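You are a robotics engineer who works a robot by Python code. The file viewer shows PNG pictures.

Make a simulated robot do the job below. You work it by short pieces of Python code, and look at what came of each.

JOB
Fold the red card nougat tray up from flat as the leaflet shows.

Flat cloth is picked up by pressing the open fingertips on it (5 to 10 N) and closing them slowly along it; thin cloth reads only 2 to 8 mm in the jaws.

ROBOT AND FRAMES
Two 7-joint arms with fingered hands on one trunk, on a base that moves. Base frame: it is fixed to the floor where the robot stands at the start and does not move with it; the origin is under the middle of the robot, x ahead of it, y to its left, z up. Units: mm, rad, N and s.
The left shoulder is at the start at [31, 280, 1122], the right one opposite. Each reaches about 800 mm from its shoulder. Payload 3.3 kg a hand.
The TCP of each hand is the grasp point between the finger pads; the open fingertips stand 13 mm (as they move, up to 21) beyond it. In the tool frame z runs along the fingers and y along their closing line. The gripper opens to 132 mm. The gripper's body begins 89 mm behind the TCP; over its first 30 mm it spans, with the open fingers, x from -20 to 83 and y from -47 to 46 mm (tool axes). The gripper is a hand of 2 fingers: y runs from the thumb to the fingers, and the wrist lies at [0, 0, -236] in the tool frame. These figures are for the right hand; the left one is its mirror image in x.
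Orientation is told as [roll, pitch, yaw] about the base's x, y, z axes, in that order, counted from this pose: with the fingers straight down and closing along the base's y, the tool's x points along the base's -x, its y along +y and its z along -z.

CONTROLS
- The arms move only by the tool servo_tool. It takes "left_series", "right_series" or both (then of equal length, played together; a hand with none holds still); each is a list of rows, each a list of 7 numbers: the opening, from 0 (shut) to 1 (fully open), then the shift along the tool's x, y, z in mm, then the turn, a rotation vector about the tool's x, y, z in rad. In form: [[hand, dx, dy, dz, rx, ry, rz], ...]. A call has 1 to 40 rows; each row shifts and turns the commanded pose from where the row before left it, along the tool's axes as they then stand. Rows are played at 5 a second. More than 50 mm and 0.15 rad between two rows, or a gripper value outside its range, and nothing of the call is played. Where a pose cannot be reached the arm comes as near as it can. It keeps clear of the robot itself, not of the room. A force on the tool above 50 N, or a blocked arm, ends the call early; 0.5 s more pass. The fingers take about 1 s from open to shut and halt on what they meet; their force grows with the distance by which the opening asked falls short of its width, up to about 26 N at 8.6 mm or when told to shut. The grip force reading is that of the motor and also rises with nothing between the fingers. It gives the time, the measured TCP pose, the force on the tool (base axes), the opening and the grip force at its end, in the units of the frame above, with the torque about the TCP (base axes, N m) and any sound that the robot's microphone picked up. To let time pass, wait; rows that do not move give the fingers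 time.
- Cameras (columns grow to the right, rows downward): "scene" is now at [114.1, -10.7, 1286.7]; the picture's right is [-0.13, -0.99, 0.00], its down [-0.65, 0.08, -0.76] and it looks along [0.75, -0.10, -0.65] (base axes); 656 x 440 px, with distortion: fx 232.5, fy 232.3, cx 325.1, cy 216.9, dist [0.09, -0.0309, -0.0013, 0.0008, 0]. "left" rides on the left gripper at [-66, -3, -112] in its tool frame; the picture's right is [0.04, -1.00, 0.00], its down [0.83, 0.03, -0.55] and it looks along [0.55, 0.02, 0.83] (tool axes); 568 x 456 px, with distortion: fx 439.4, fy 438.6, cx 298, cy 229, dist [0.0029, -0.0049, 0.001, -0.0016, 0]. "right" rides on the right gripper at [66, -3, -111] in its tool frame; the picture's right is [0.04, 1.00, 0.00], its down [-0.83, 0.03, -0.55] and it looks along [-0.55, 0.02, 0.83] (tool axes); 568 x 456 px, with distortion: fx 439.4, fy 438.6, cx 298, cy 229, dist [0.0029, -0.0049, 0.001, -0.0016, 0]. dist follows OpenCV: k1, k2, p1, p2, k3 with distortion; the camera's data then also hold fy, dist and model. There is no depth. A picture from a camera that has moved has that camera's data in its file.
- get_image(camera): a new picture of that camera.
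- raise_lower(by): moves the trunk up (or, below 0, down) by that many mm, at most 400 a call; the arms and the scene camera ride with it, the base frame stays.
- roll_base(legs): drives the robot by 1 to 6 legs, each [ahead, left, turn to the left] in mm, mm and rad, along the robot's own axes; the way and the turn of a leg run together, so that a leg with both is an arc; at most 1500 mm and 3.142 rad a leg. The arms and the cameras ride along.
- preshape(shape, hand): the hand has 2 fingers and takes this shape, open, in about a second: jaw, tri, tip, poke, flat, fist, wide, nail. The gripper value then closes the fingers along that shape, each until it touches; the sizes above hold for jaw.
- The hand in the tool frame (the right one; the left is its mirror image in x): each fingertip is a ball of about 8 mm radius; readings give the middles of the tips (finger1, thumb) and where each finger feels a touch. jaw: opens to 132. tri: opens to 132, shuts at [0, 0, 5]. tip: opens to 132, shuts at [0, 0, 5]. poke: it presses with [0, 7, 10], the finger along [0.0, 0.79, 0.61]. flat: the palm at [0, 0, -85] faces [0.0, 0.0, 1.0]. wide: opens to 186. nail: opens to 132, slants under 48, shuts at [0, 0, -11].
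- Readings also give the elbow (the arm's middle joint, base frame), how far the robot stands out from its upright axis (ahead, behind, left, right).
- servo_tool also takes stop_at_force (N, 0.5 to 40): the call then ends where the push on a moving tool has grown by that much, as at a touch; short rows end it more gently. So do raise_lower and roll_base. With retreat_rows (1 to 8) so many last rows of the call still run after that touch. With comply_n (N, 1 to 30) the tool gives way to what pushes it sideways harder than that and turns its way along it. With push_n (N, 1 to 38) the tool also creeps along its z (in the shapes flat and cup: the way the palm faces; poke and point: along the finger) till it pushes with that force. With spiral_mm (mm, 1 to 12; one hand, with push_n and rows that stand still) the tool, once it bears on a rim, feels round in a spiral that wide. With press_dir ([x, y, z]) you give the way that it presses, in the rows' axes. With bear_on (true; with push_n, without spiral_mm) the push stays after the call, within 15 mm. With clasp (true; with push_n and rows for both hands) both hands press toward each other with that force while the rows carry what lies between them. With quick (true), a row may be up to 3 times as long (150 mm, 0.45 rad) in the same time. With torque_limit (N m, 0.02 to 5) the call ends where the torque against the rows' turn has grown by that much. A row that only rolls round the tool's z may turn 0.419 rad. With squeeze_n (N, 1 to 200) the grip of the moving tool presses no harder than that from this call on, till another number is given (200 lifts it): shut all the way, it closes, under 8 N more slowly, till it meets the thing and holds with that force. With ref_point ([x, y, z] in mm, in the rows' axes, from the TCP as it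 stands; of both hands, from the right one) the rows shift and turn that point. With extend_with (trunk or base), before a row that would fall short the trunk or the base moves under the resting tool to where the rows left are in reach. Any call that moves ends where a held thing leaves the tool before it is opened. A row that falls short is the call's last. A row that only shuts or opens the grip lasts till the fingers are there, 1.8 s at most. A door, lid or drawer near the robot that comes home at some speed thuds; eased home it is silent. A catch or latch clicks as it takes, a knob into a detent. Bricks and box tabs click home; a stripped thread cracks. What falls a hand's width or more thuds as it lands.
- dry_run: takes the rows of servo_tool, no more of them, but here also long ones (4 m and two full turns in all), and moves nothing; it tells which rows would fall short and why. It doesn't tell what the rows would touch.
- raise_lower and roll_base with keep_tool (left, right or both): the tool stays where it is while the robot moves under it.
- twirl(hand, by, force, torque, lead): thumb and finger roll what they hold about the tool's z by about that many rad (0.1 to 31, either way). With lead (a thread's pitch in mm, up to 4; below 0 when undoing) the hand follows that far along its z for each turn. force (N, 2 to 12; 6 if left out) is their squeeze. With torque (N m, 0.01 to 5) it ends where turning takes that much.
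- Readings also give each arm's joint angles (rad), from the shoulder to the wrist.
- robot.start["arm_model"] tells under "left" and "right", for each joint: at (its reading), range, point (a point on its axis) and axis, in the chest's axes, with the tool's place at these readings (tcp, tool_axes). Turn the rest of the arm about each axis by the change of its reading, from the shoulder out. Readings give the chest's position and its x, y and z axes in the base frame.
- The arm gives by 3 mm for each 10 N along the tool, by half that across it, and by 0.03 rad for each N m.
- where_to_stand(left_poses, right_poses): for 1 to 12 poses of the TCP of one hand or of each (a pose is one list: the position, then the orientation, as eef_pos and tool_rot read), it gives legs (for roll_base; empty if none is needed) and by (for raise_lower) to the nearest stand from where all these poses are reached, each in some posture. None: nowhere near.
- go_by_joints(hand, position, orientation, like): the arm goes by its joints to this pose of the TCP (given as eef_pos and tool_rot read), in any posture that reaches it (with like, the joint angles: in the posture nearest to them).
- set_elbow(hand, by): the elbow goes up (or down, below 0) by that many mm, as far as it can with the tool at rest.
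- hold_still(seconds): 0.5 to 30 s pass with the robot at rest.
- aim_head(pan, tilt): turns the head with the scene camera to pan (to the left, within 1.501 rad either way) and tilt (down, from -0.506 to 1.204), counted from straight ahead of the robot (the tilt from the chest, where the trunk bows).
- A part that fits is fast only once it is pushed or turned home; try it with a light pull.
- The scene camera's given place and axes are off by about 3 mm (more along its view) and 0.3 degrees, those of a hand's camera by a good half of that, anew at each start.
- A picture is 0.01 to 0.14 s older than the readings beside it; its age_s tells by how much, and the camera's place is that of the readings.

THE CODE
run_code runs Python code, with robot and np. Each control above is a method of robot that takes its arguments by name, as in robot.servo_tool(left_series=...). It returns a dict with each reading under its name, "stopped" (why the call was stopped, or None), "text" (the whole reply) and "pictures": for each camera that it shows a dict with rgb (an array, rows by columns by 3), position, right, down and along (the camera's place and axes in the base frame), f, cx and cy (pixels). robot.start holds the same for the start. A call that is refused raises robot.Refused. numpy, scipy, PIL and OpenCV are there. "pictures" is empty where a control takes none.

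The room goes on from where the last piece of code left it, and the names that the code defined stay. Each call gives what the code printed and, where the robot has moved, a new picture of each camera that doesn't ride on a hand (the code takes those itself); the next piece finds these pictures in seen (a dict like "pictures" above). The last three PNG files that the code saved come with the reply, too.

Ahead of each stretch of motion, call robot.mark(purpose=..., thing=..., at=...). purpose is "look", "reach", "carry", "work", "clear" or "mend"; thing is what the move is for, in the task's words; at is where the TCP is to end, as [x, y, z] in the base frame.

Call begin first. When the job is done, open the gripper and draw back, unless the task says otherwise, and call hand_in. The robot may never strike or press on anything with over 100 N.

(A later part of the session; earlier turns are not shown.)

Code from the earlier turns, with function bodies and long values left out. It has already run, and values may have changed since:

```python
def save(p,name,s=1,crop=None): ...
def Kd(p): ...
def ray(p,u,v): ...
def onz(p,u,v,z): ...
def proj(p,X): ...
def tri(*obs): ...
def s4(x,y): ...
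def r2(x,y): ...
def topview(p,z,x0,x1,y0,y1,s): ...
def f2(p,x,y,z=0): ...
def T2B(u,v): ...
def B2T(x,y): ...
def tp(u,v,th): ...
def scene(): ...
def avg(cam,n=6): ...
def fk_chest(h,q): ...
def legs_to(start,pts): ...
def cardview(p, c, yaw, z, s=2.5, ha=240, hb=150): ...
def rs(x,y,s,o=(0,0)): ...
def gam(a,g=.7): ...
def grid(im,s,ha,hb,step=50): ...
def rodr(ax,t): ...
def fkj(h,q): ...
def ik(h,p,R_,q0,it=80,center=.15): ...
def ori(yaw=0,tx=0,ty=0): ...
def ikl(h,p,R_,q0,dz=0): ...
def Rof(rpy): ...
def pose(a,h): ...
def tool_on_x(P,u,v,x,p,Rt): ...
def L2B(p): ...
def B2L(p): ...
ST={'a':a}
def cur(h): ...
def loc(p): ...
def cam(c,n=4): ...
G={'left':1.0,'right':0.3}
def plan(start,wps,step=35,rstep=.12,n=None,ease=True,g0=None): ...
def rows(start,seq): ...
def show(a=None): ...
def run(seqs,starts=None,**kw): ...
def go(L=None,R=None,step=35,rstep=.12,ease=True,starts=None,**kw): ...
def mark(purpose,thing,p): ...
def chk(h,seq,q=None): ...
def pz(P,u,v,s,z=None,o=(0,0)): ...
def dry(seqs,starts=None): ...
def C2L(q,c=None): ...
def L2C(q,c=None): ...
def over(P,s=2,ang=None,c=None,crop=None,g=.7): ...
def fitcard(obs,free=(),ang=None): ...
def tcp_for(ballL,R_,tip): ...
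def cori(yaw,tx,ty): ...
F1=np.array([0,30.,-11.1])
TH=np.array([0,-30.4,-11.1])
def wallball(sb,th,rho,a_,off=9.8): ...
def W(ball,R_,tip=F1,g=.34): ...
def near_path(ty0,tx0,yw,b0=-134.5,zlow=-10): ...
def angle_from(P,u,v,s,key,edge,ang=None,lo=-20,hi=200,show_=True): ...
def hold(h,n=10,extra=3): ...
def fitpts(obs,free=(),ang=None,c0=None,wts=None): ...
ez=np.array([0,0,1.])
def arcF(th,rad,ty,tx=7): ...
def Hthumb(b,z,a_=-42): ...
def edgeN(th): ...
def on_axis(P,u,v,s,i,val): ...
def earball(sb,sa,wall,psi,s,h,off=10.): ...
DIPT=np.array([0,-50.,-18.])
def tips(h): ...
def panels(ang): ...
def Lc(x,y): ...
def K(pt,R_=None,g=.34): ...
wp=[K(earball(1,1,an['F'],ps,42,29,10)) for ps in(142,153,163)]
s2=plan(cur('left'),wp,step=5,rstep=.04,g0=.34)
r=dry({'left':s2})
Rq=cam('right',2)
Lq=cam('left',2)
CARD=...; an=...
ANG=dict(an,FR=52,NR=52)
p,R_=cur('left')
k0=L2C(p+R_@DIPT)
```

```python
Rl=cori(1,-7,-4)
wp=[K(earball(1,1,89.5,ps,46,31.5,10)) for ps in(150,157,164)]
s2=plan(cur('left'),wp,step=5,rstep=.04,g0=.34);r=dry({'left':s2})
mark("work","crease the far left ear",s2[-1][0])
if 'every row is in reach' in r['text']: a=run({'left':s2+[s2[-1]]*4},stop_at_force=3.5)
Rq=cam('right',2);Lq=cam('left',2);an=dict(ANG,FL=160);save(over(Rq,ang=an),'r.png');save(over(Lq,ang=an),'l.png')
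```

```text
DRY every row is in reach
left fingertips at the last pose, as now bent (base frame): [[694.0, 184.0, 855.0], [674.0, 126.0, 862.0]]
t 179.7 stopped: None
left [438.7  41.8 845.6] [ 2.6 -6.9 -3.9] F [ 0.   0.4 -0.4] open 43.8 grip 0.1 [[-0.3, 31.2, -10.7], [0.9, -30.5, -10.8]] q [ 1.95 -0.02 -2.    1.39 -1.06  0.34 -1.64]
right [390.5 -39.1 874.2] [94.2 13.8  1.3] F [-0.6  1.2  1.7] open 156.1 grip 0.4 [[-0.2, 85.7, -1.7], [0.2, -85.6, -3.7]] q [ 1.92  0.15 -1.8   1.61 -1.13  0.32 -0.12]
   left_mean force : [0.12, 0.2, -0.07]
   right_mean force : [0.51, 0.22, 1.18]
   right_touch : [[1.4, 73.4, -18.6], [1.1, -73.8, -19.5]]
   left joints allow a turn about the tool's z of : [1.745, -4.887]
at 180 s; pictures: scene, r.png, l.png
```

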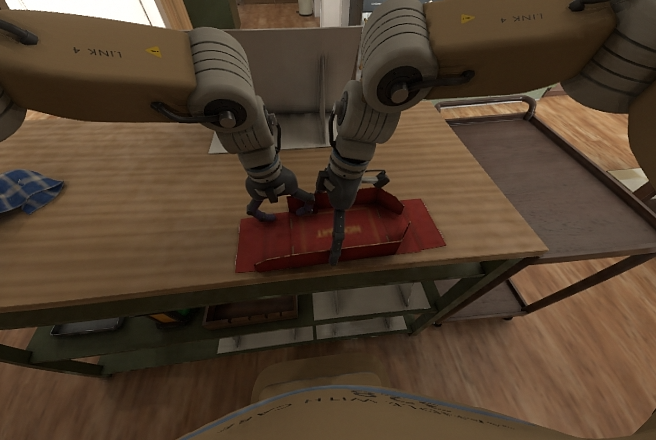

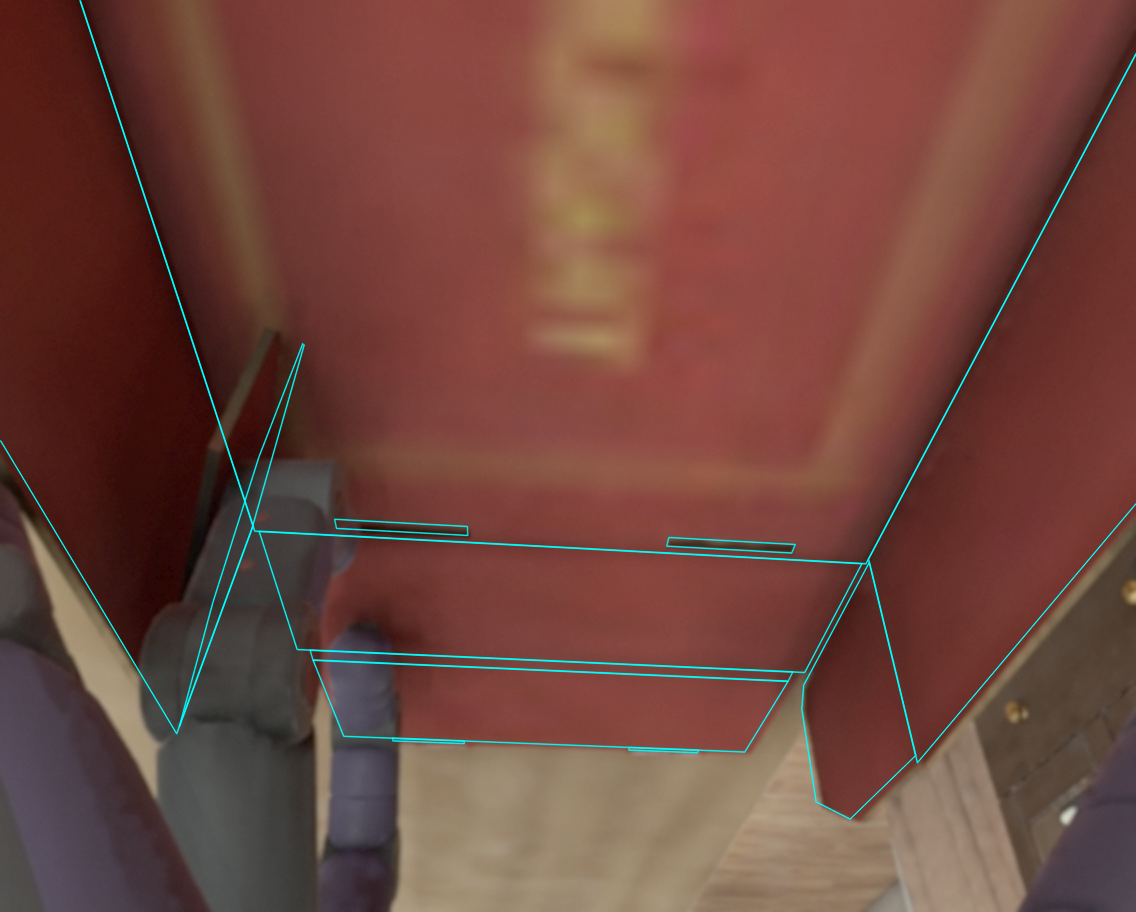

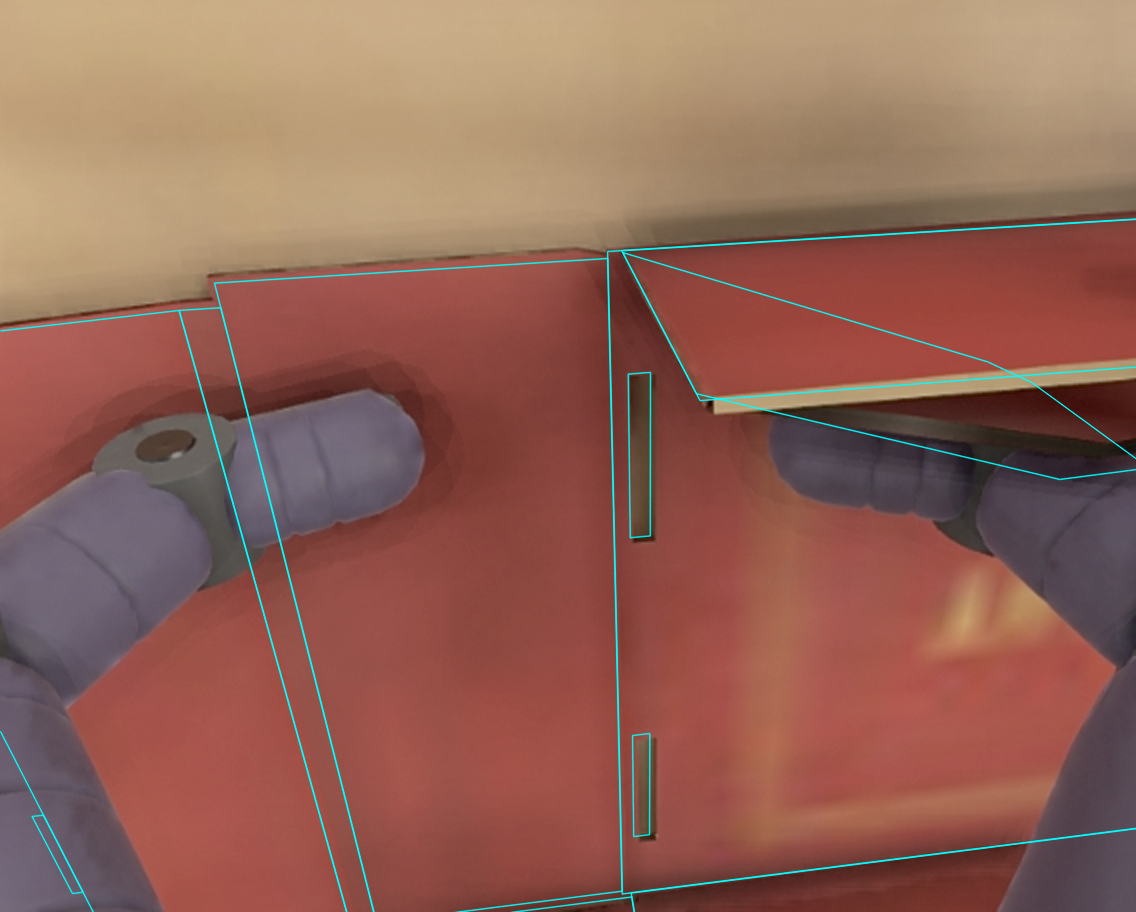

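```python
Rl=cori(0,-7,-4)
wp=[K(earball(1,1,90,ps,46,32,12)) for ps in(140,115,90)]+[K(C2L([18,140,32]))]
mark("reach","near left ear",K(C2L([-90,145,31]))[0])
a=go(L=wp,step=14)
Rq=cam('right',2);Lq=cam('left',2);an=dict(ANG,FL=90);save(over(Rq,ang=an),'r.png');save(over(Lq,ang=an),'l.png')
```

```text
t 182.0 stopped: None
left [404.4 119.4 852.1] [ 1.6 -6.5 -4.4] F [ 0.4 -0.8  0.8] open 43.8 grip 0.1 [[-0.3, 31.2, -10.7], [0.9, -30.5, -10.8]] q [ 2.    0.28 -1.98  1.79 -1.08  0.22 -1.59]
right [390.5 -38.8 874.2] [94.3 13.7  1.5] F [-0.  -1.   1.1] open 156.1 grip 0.8 [[-0.2, 85.7, -1.7], [0.2, -85.6, -3.7]] q [ 1.92  0.15 -1.8   1.61 -1.13  0.32 -0.12]
   right_touch : [[1.4, 73.1, -18.8], [0.2, -74.4, -19.6]]
   left joints allow a turn about the tool's z of : [1.571, -4.712]
at 182 s; pictures: scene, r.png, l.png
```

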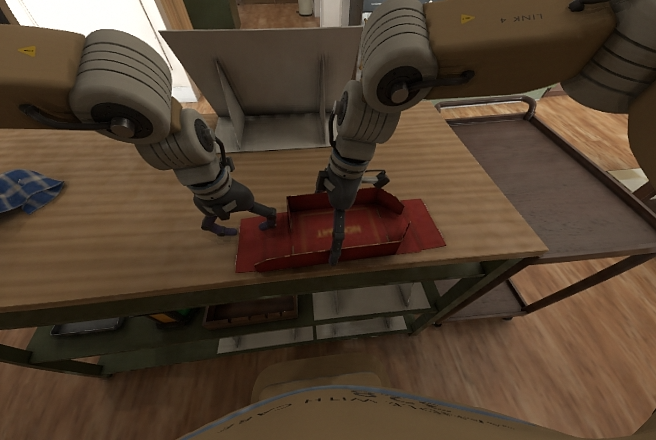

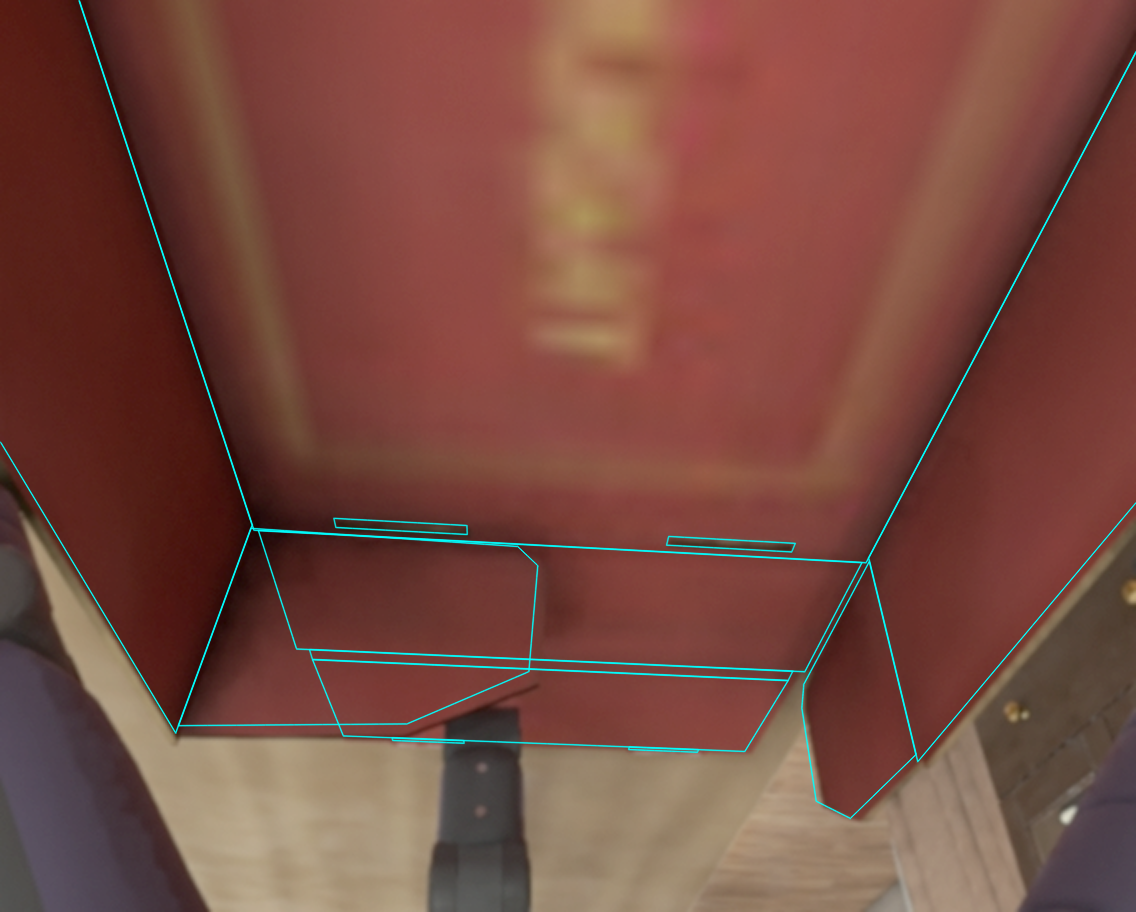

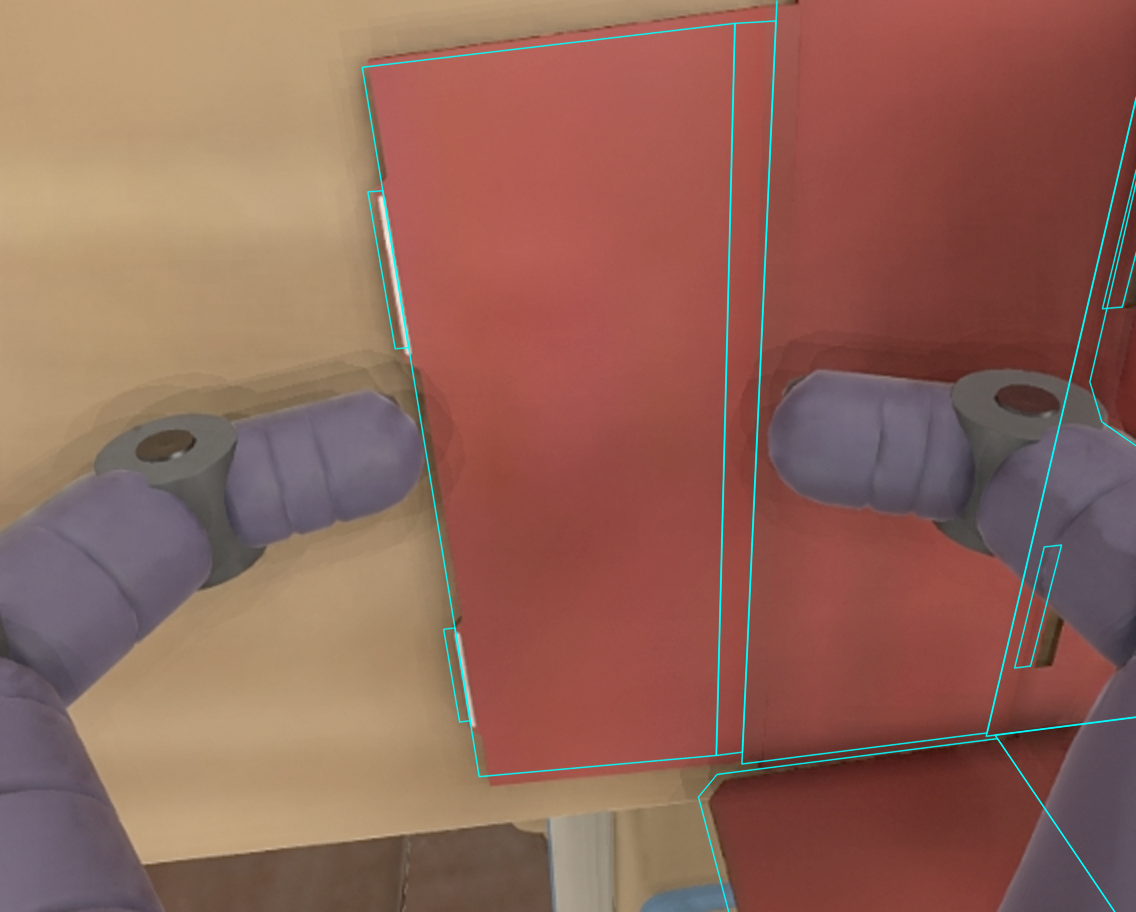

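```python
import inspect
print(CARD,G,ST.keys())
print(cur('left'),cur('right'))
Ps=cam('scene',2); Pl=cam('left',2); Pr=cam('right',2)
save(Ps['rgb'],'s.png',2); save(Pl['rgb'],'l.png',2); save(Pr['rgb'],'r.png',2)
```

```text
{'x': np.float64(390.83899553650525), 'y': np.float64(-68.17909988822558), 'yaw': np.float64(1.5209789655592658)} {'left': 0.34, 'right': 0.84} dict_keys(['a'])
(array([404.38102469, 119.42415909, 852.1       ]), array([[-0.99689977, -0.01833799,  0.07651516],
       [-0.02692284,  0.99326174, -0.11272211],
       [-0.07393248, -0.11443266, -0.99067611]])) (array([390.48442987, -38.77250539, 874.2       ]), array([[ 0.06811879, -0.99737088, -0.02472169],
       [-0.96870771, -0.07204844,  0.23751715],
       [-0.23867385,  0.00776872, -0.97106871]]))
at 182 s; pictures: s.png, l.png, r.png
```

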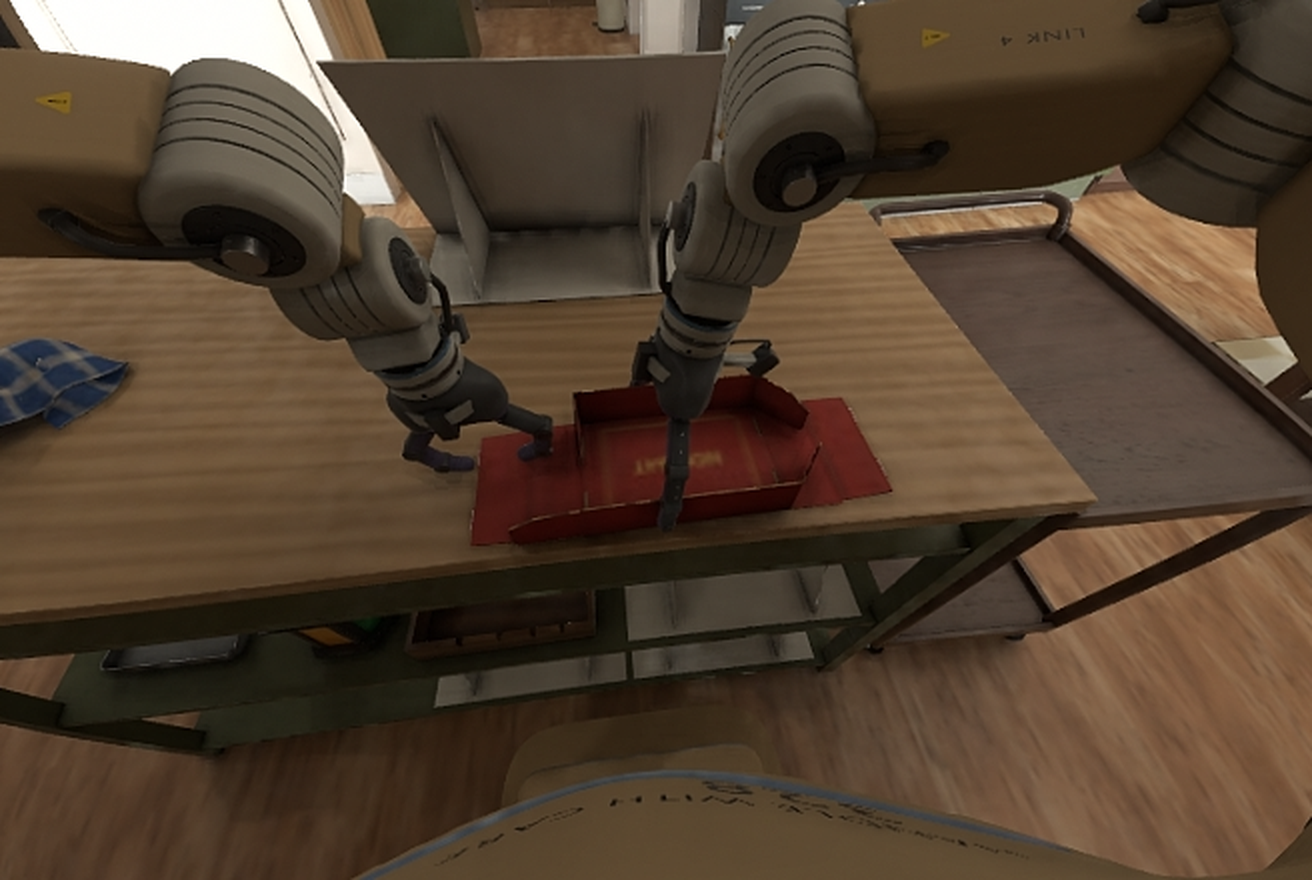

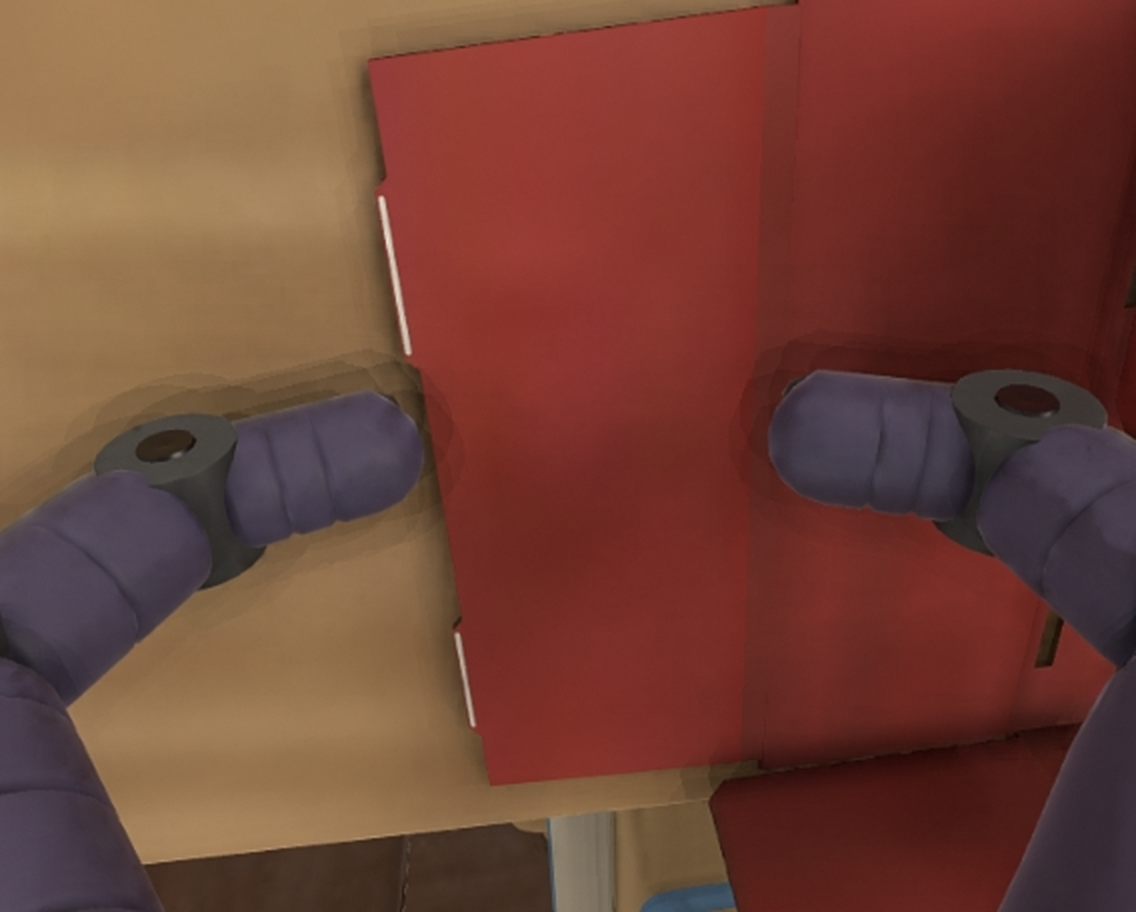

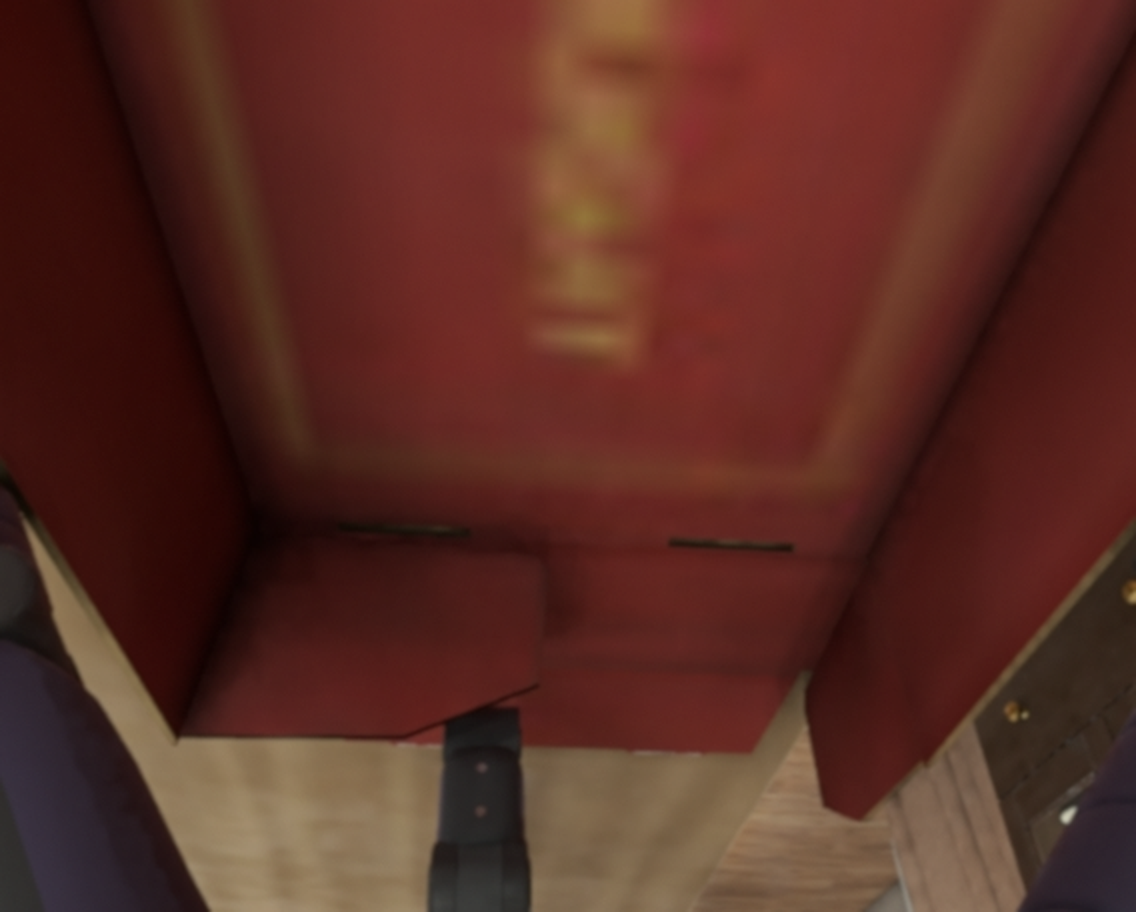

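```python
np.set_printoptions(precision=1,suppress=True,linewidth=160)
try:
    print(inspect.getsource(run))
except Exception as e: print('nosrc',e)
for psi in [0,45,90,135,164]:
    print(psi, L2C(earball(-1,1,90,psi,44,31,11)), L2C(earball(1,1,90,psi,44,31,11)))
k=K(C2L([-90,145,31])); print(type(k),k)
print(W(C2L([0,200,12]),cori(0,-35,0)))
print(ST['a'].keys())
print(ST['a']['text'][:3000])
pp=panels(dict(N=90,F=90,NL=0,FL=88,NR=52,FR=52)); print(pp.keys() if hasattr(pp,'keys') else type(pp))
```

```text
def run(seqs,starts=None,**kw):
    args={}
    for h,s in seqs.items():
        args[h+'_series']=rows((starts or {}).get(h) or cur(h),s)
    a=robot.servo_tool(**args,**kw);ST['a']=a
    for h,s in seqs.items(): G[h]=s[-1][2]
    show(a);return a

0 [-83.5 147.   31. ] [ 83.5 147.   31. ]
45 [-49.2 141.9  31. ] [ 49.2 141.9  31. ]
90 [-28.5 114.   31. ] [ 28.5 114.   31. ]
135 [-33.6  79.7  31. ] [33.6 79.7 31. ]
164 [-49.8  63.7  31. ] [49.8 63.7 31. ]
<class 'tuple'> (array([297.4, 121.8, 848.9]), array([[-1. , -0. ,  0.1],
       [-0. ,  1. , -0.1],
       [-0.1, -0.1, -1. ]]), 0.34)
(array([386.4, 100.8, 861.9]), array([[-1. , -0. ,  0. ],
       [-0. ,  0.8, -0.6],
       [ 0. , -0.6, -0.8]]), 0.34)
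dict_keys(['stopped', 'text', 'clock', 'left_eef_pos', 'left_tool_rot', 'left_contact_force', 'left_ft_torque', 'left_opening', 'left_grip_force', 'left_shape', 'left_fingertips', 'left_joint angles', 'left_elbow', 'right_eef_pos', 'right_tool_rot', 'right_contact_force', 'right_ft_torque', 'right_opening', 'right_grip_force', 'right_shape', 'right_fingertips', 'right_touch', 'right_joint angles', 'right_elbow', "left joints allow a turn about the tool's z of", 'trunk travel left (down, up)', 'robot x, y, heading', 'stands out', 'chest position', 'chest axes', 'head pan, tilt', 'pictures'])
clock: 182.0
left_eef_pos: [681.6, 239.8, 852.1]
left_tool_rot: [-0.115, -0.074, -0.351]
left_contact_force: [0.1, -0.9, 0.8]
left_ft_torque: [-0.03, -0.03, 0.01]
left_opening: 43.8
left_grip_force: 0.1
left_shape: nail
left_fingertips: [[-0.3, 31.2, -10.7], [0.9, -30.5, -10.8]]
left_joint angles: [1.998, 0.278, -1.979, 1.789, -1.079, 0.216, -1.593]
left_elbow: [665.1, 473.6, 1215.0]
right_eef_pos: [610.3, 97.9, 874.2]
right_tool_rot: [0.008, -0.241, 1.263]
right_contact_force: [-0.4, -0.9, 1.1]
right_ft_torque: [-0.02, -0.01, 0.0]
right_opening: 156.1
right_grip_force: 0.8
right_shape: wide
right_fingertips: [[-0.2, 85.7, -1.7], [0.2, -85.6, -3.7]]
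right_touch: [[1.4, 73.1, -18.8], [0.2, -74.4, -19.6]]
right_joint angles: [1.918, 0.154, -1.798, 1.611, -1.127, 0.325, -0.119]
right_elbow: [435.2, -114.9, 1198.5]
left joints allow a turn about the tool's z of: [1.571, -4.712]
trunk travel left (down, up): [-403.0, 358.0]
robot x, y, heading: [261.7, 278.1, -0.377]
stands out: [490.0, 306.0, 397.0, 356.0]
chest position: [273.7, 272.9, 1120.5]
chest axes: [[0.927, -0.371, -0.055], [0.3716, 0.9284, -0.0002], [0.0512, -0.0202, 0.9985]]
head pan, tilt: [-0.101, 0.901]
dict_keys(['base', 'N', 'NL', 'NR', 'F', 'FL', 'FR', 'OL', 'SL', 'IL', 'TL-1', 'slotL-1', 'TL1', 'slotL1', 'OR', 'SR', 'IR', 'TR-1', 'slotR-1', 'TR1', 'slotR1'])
at 182 s; pictures: none, as the robot has not moved
```

```python
wpsL=[K(C2L([-40,178,31])),K(C2L([-72,186,31])),K(C2L([-90,172,31])),K(C2L([-88,149,31]))]
pR,RR=cur('right')
sL=plan(cur('left'),wpsL,step=22,g0=.34)
print(len(sL)); 
sweep=[K(earball(-1,1,90,psi,45,31,11)) for psi in [0,20,40,60,80,100,120,140,164]]
r=dry({'left':sL+plan(sL[-1][:2],sweep,step=12,g0=.34)})
if 'every row is in reach' in r['text']:
    mark('reach','near left ear',wpsL[-1][0])
    sR=[(pR-np.array([0,0,.7])*min(1,(i+1)/4),RR,.84) for i in range(len(sL))]
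    run({'left':sL,'right':sR})
    print(L2C(cur('left')[0]+cur('left')[1]@DIPT))
    Ps=cam('scene',2); Pl=cam('left',2); Pr=cam('right',2)
    an=dict(N=90,F=90,NL=0,FL=88,NR=52,FR=52)
    save(over(Ps,4,an,crop=(180,150,480,320)),'s.png'); save(over(Pl,2,an),'l.png'); save(over(Pr,2,an),'r.png')
```

```text
10
DRY every row is in reach
left fingertips at the last pose, as now bent (base frame): [[604.0, 220.0, 856.0], [582.0, 162.0, 863.0]]
t 184.4 stopped: None
left [299.8 125.3 849.5] [ 1.6 -7.  -4.3] F [ 0.2 -0.1  0.4] open 43.8 grip 0.1 [[-0.3, 31.2, -10.7], [0.9, -30.5, -10.8]] q [ 2.   0.3 -1.9  2.3 -1.1  0.1 -1.2]
right [390.2 -39.  873.2] [94.2 13.8  1.3] F [-0.5  0.1  1.8] open 155.1 grip 0.4 [[-0.4, 86.1, -2.4], [-0.3, -86.8, -2.1]] q [ 1.9  0.1 -1.8  1.6 -1.1  0.3 -0.1]
   right_touch : [[1.6, 73.4, -19.3], [1.0, -74.6, -19.7]]
   left joints allow a turn about the tool's z of : [1.745, -4.189]
   right joints allow a turn about the tool's z of : [3.142, -3.316]
[-87.5 148.5  31.7]
at 184 s; pictures: scene, s.png, l.png, r.png
```

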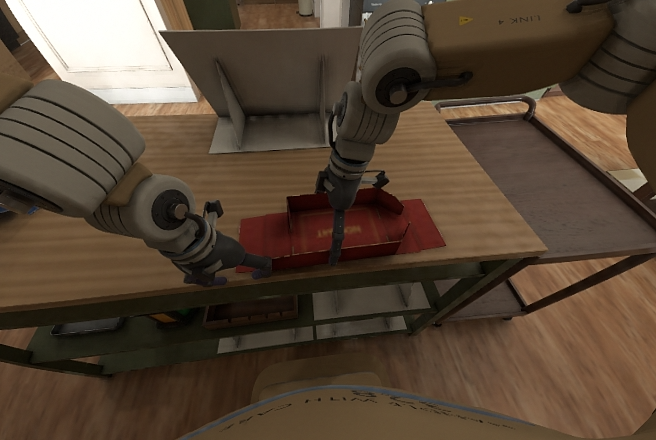

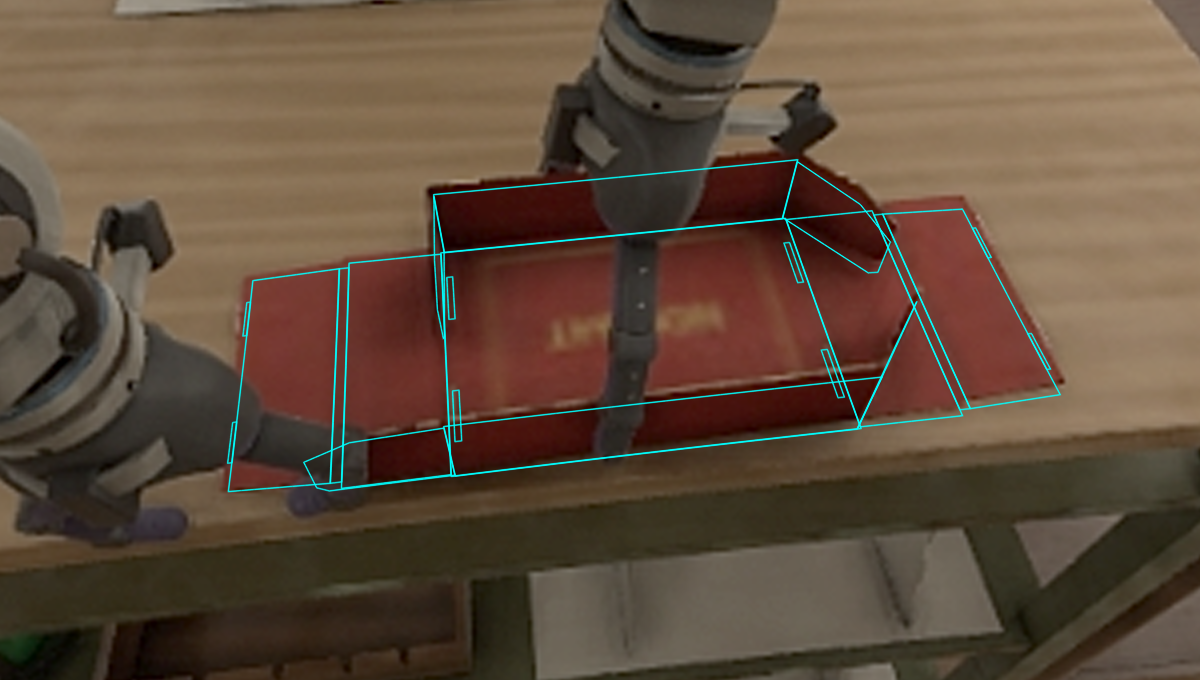

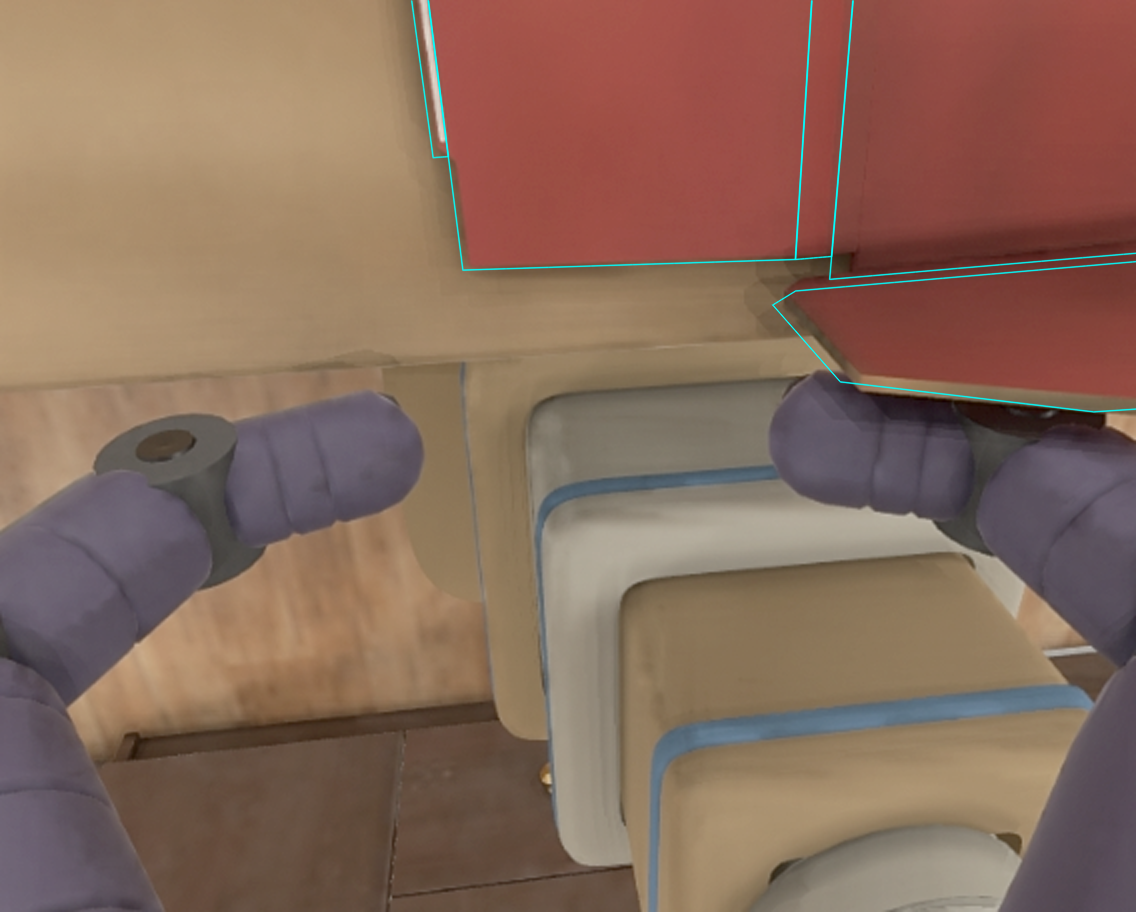

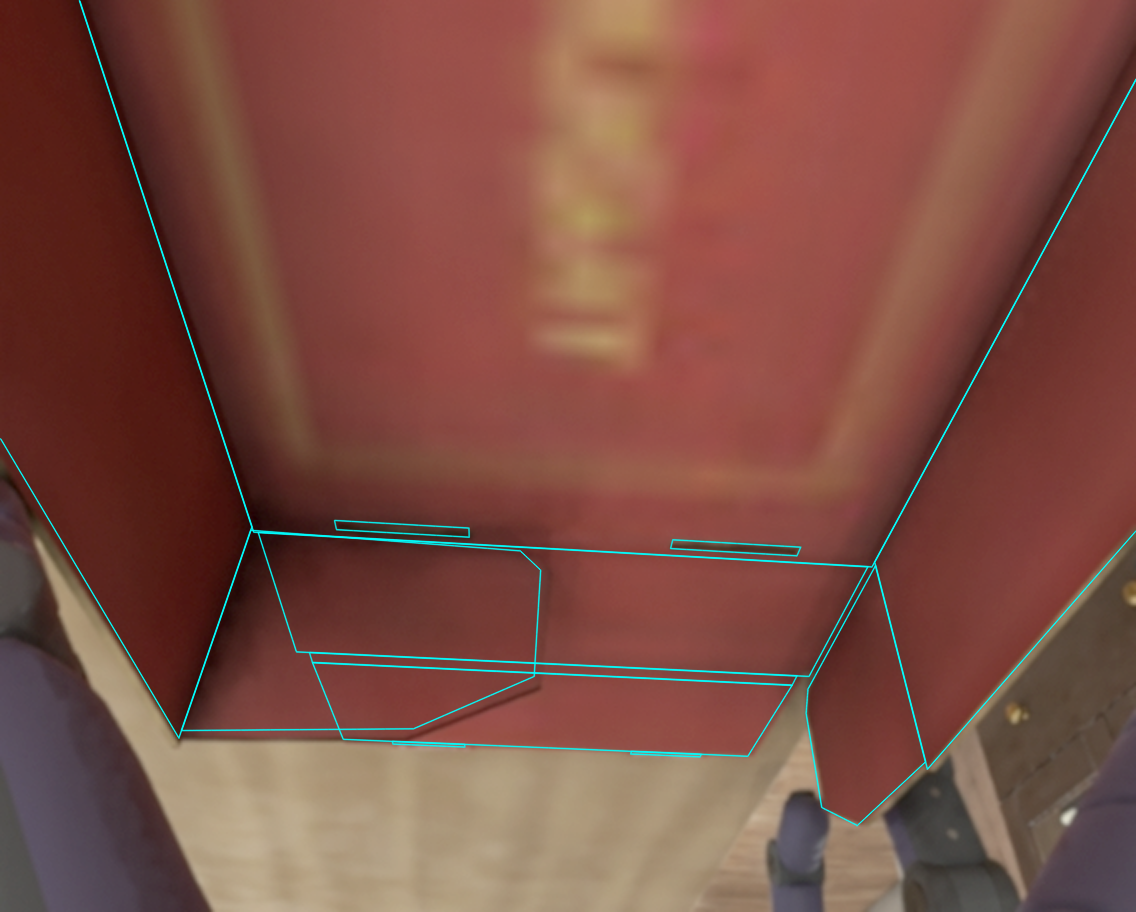

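```python
sweep=[K(earball(-1,1,90,psi,45,31,11)) for psi in [0,20,40,60,80,100,120,140,164]]
mark('work','near left ear',sweep[-1][0])
a=run({'left':plan(cur('left'),sweep,step=9,g0=.34)},stop_at_force=4)
print(L2C(cur('left')[0]+cur('left')[1]@DIPT))
Ps=cam('scene',2); Pl=cam('left',2); Pr=cam('right',2)
an=dict(N=90,F=90,NL=164,FL=88,NR=52,FR=52)
save(over(Ps,4,an,crop=(180,150,480,320)),'s.png'); save(over(Pl,2,an),'l.png'); save(over(Pr,2,an),'r.png')
```

```text
t 190.7 stopped: None
left [340.3  41.4 847.6] [ 1.6 -7.1 -4.3] F [-0.1  0.6 -1.2] open 47.7 grip 0.0 [[-0.3, 31.2, -10.7], [-0.2, -32.7, -10.5]] q [ 2.   0.1 -1.9  1.9 -1.1  0.1 -1.3]
right [390.2 -39.3 872.9] [94.2 13.8  1.3] F [0.  0.  1.3] open 152.4 grip 0.7 [[-0.3, 85.1, -1.1], [-0.2, -84.4, -1.5]] q [ 1.9  0.1 -1.8  1.6 -1.1  0.3 -0.1]
   left_touch : [None, [8.7, -57.0, -32.0]]
   right_touch : [[2.1, 70.8, -19.8], [0.8, -71.2, -20.9]]
   left joints allow a turn about the tool's z of : [1.92, -4.363]
[-49.3  63.5  29.9]
at 191 s; pictures: scene, s.png, l.png, r.png
```

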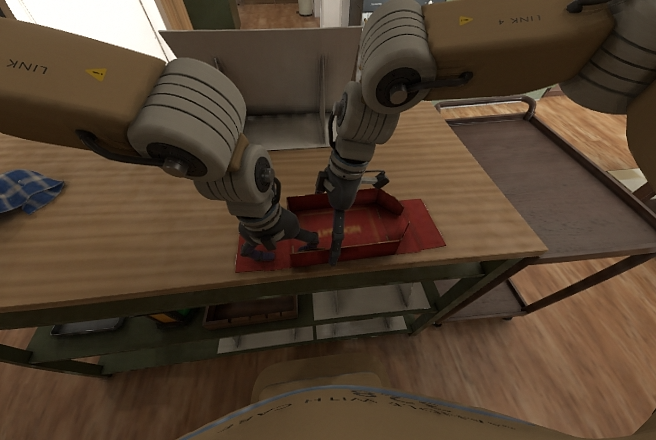

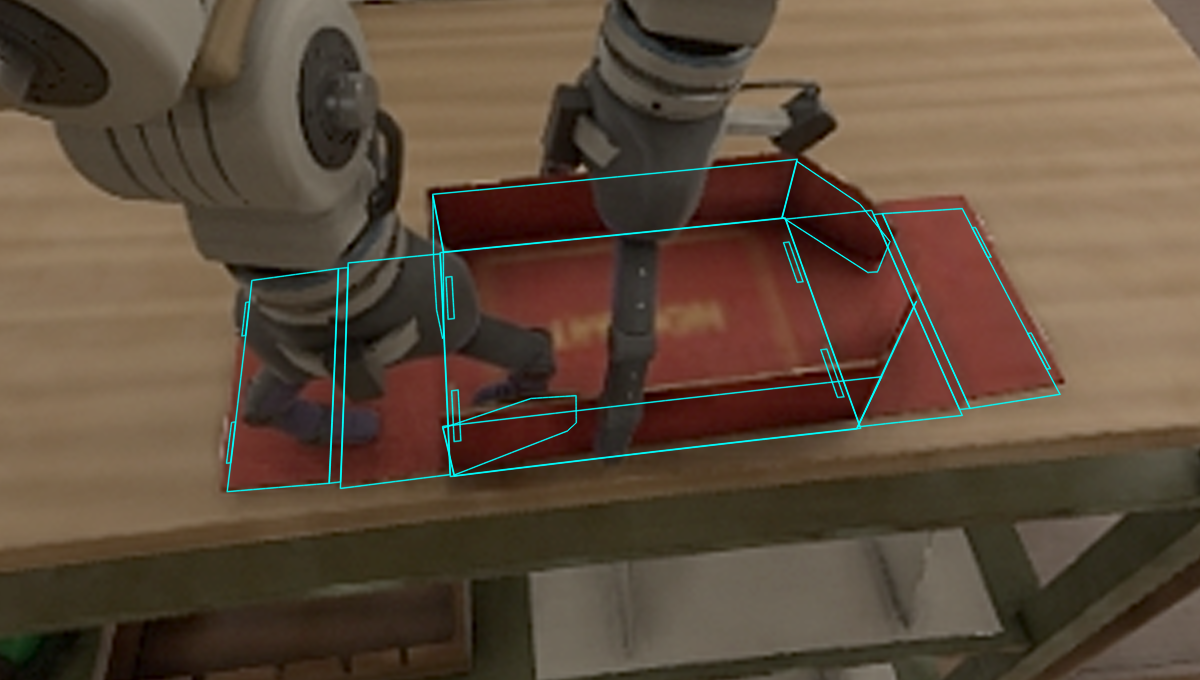

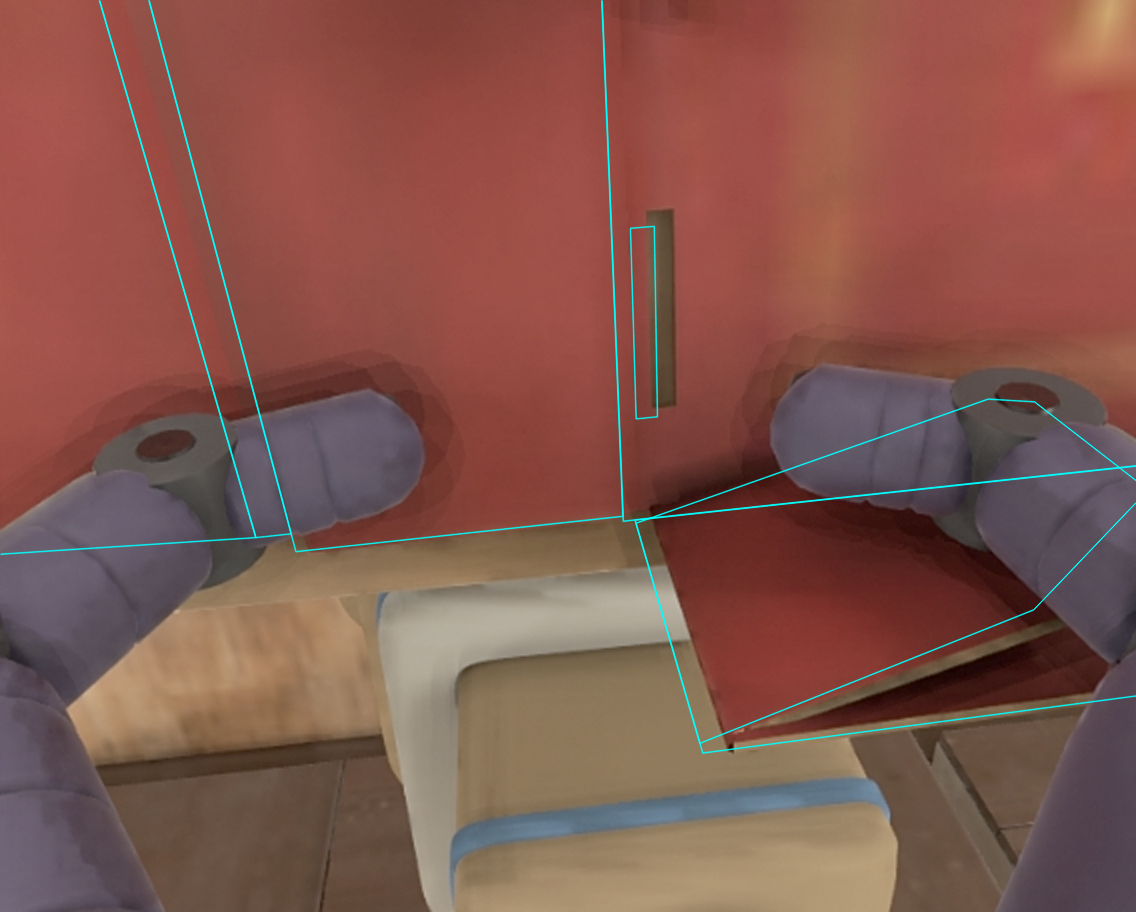

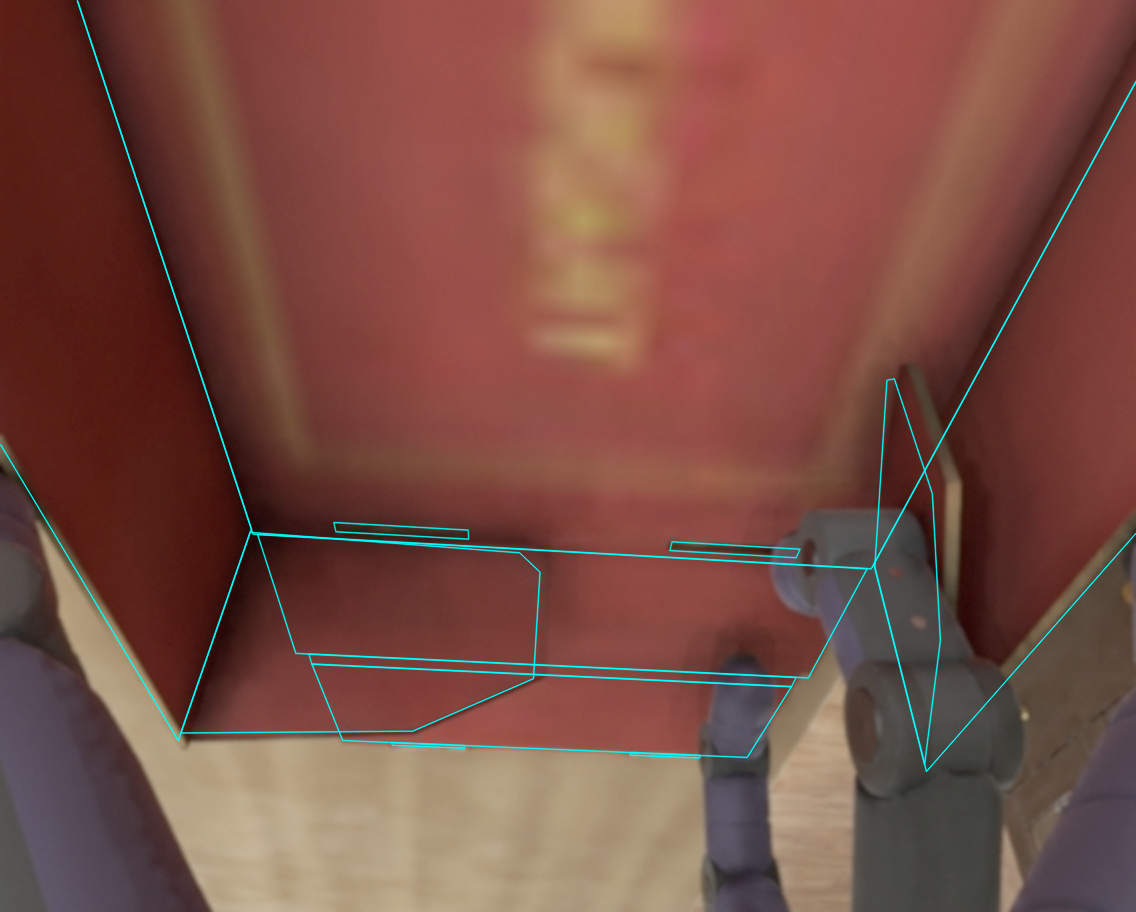

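```python
DIPF=np.array([0,50,-18.])
Rh=cori(0,-35,0)
wps=[K(earball(-1,1,90,psi,45,32,11)) for psi in [140,120,100,80]]+[W(C2L([-14,236,24]),cori(0,-20,-2)),W(C2L([0,258,25]),Rh)]
sL=plan(cur('left'),wps,step=18,g0=.34)
for p,R_,g in sL: print(L2C(p+R_@F1),L2C(p+R_@DIPF),L2C(p+R_@TH),L2C(p+R_@DIPT))
r=dry({'left':sL})
if 'every row is in reach' in r['text']:
    mark('reach','left end wall',wps[-1][0])
    run({'left':sL})
    Ps=cam('scene',2); Pl=cam('left',2); Pr=cam('right',2)
    an=dict(N=90,F=90,NL=88,FL=88,NR=52,FR=52)
    save(over(Ps,4,an,crop=(180,150,480,320)),'s.png'); save(over(Pl,2,an),'l.png'); save(over(Pr,2,an),'r.png')
```

```text
[-45.3 143.7  13.6] [-45.6 164.4  18. ] [-45.8  83.8  21.2] [-46.5  65.2  30.4]
[-37.7 149.8  15.1] [-38.  170.5  19.5] [-38.3  89.8  22.5] [-38.9  71.2  31.7]
[-29.3 161.7  15.4] [-29.6 182.4  19.8] [-29.8 101.8  22.8] [-30.4  83.2  32. ]
[-25.7 176.6  15.4] [-26.  197.3  19.8] [-26.2 116.7  22.8] [-26.9  98.1  32. ]
[-26.8 191.9  15.4] [-27.1 212.6  19.8] [-27.3 132.   22.8] [-28.  113.4  32. ]
[-28.1 206.5  16. ] [-28.4 227.2  20.2] [-28.6 146.6  24. ] [-29.3 128.1  33.4]
[-22.4 220.8  19.7] [-22.6 241.8  22.2] [-23.1 161.8  32.6] [-23.7 144.2  43.6]
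[-15.3 233.5  23.5] [-15.3 254.7  23.7] [-16.1 176.3  42.9] [-16.6 160.   55.8]
[ -9.7 243.8  24.9] [ -9.7 264.9  23. ] [-10.3 188.8  49.7] [-10.7 173.7  64.1]
[ -4.5 252.2  25.4] [ -4.4 273.   21.4] [ -4.8 199.9  55.5] [ -5.  186.3  71.2]
[ -1.1 256.7  25.2] [ -1.1 277.2  19.8] [ -1.2 206.4  58.7] [ -1.3 194.   75.3]
[  0. 258.  25.] [  0.  278.3  19.2] [  0.  208.5  59.6] [  0.  196.4  76.5]
DRY every row is in reach
left fingertips at the last pose, as now bent (base frame): [[688.0, 312.0, 867.0], [670.0, 263.0, 902.0]]
t 194.2 stopped: None
left [385.4 157.  875.7] [  1.6 -34.8  -0.9] F [-0.1 -1.1  0.7] open 43.4 grip 0.0 [[-0.3, 31.2, -10.7], [0.1, -31.5, -10.2]] q [ 1.9  0.8 -1.9  2.  -0.8  0.3 -1.9]
right [390.2 -38.4 872.9] [94.2 13.8  1.3] F [-0.8 -0.6 -0.1] open 152.4 grip 0.9 [[-0.3, 85.1, -1.1], [-0.2, -84.4, -1.5]] q [ 1.9  0.1 -1.8  1.6 -1.1  0.3 -0.1]
   right_touch : [[1.0, 71.6, -20.3], [1.0, -72.6, -20.8]]
   left joints allow a turn about the tool's z of : [1.222, -4.887]
at 194 s; pictures: scene, s.png, l.png, r.png
```

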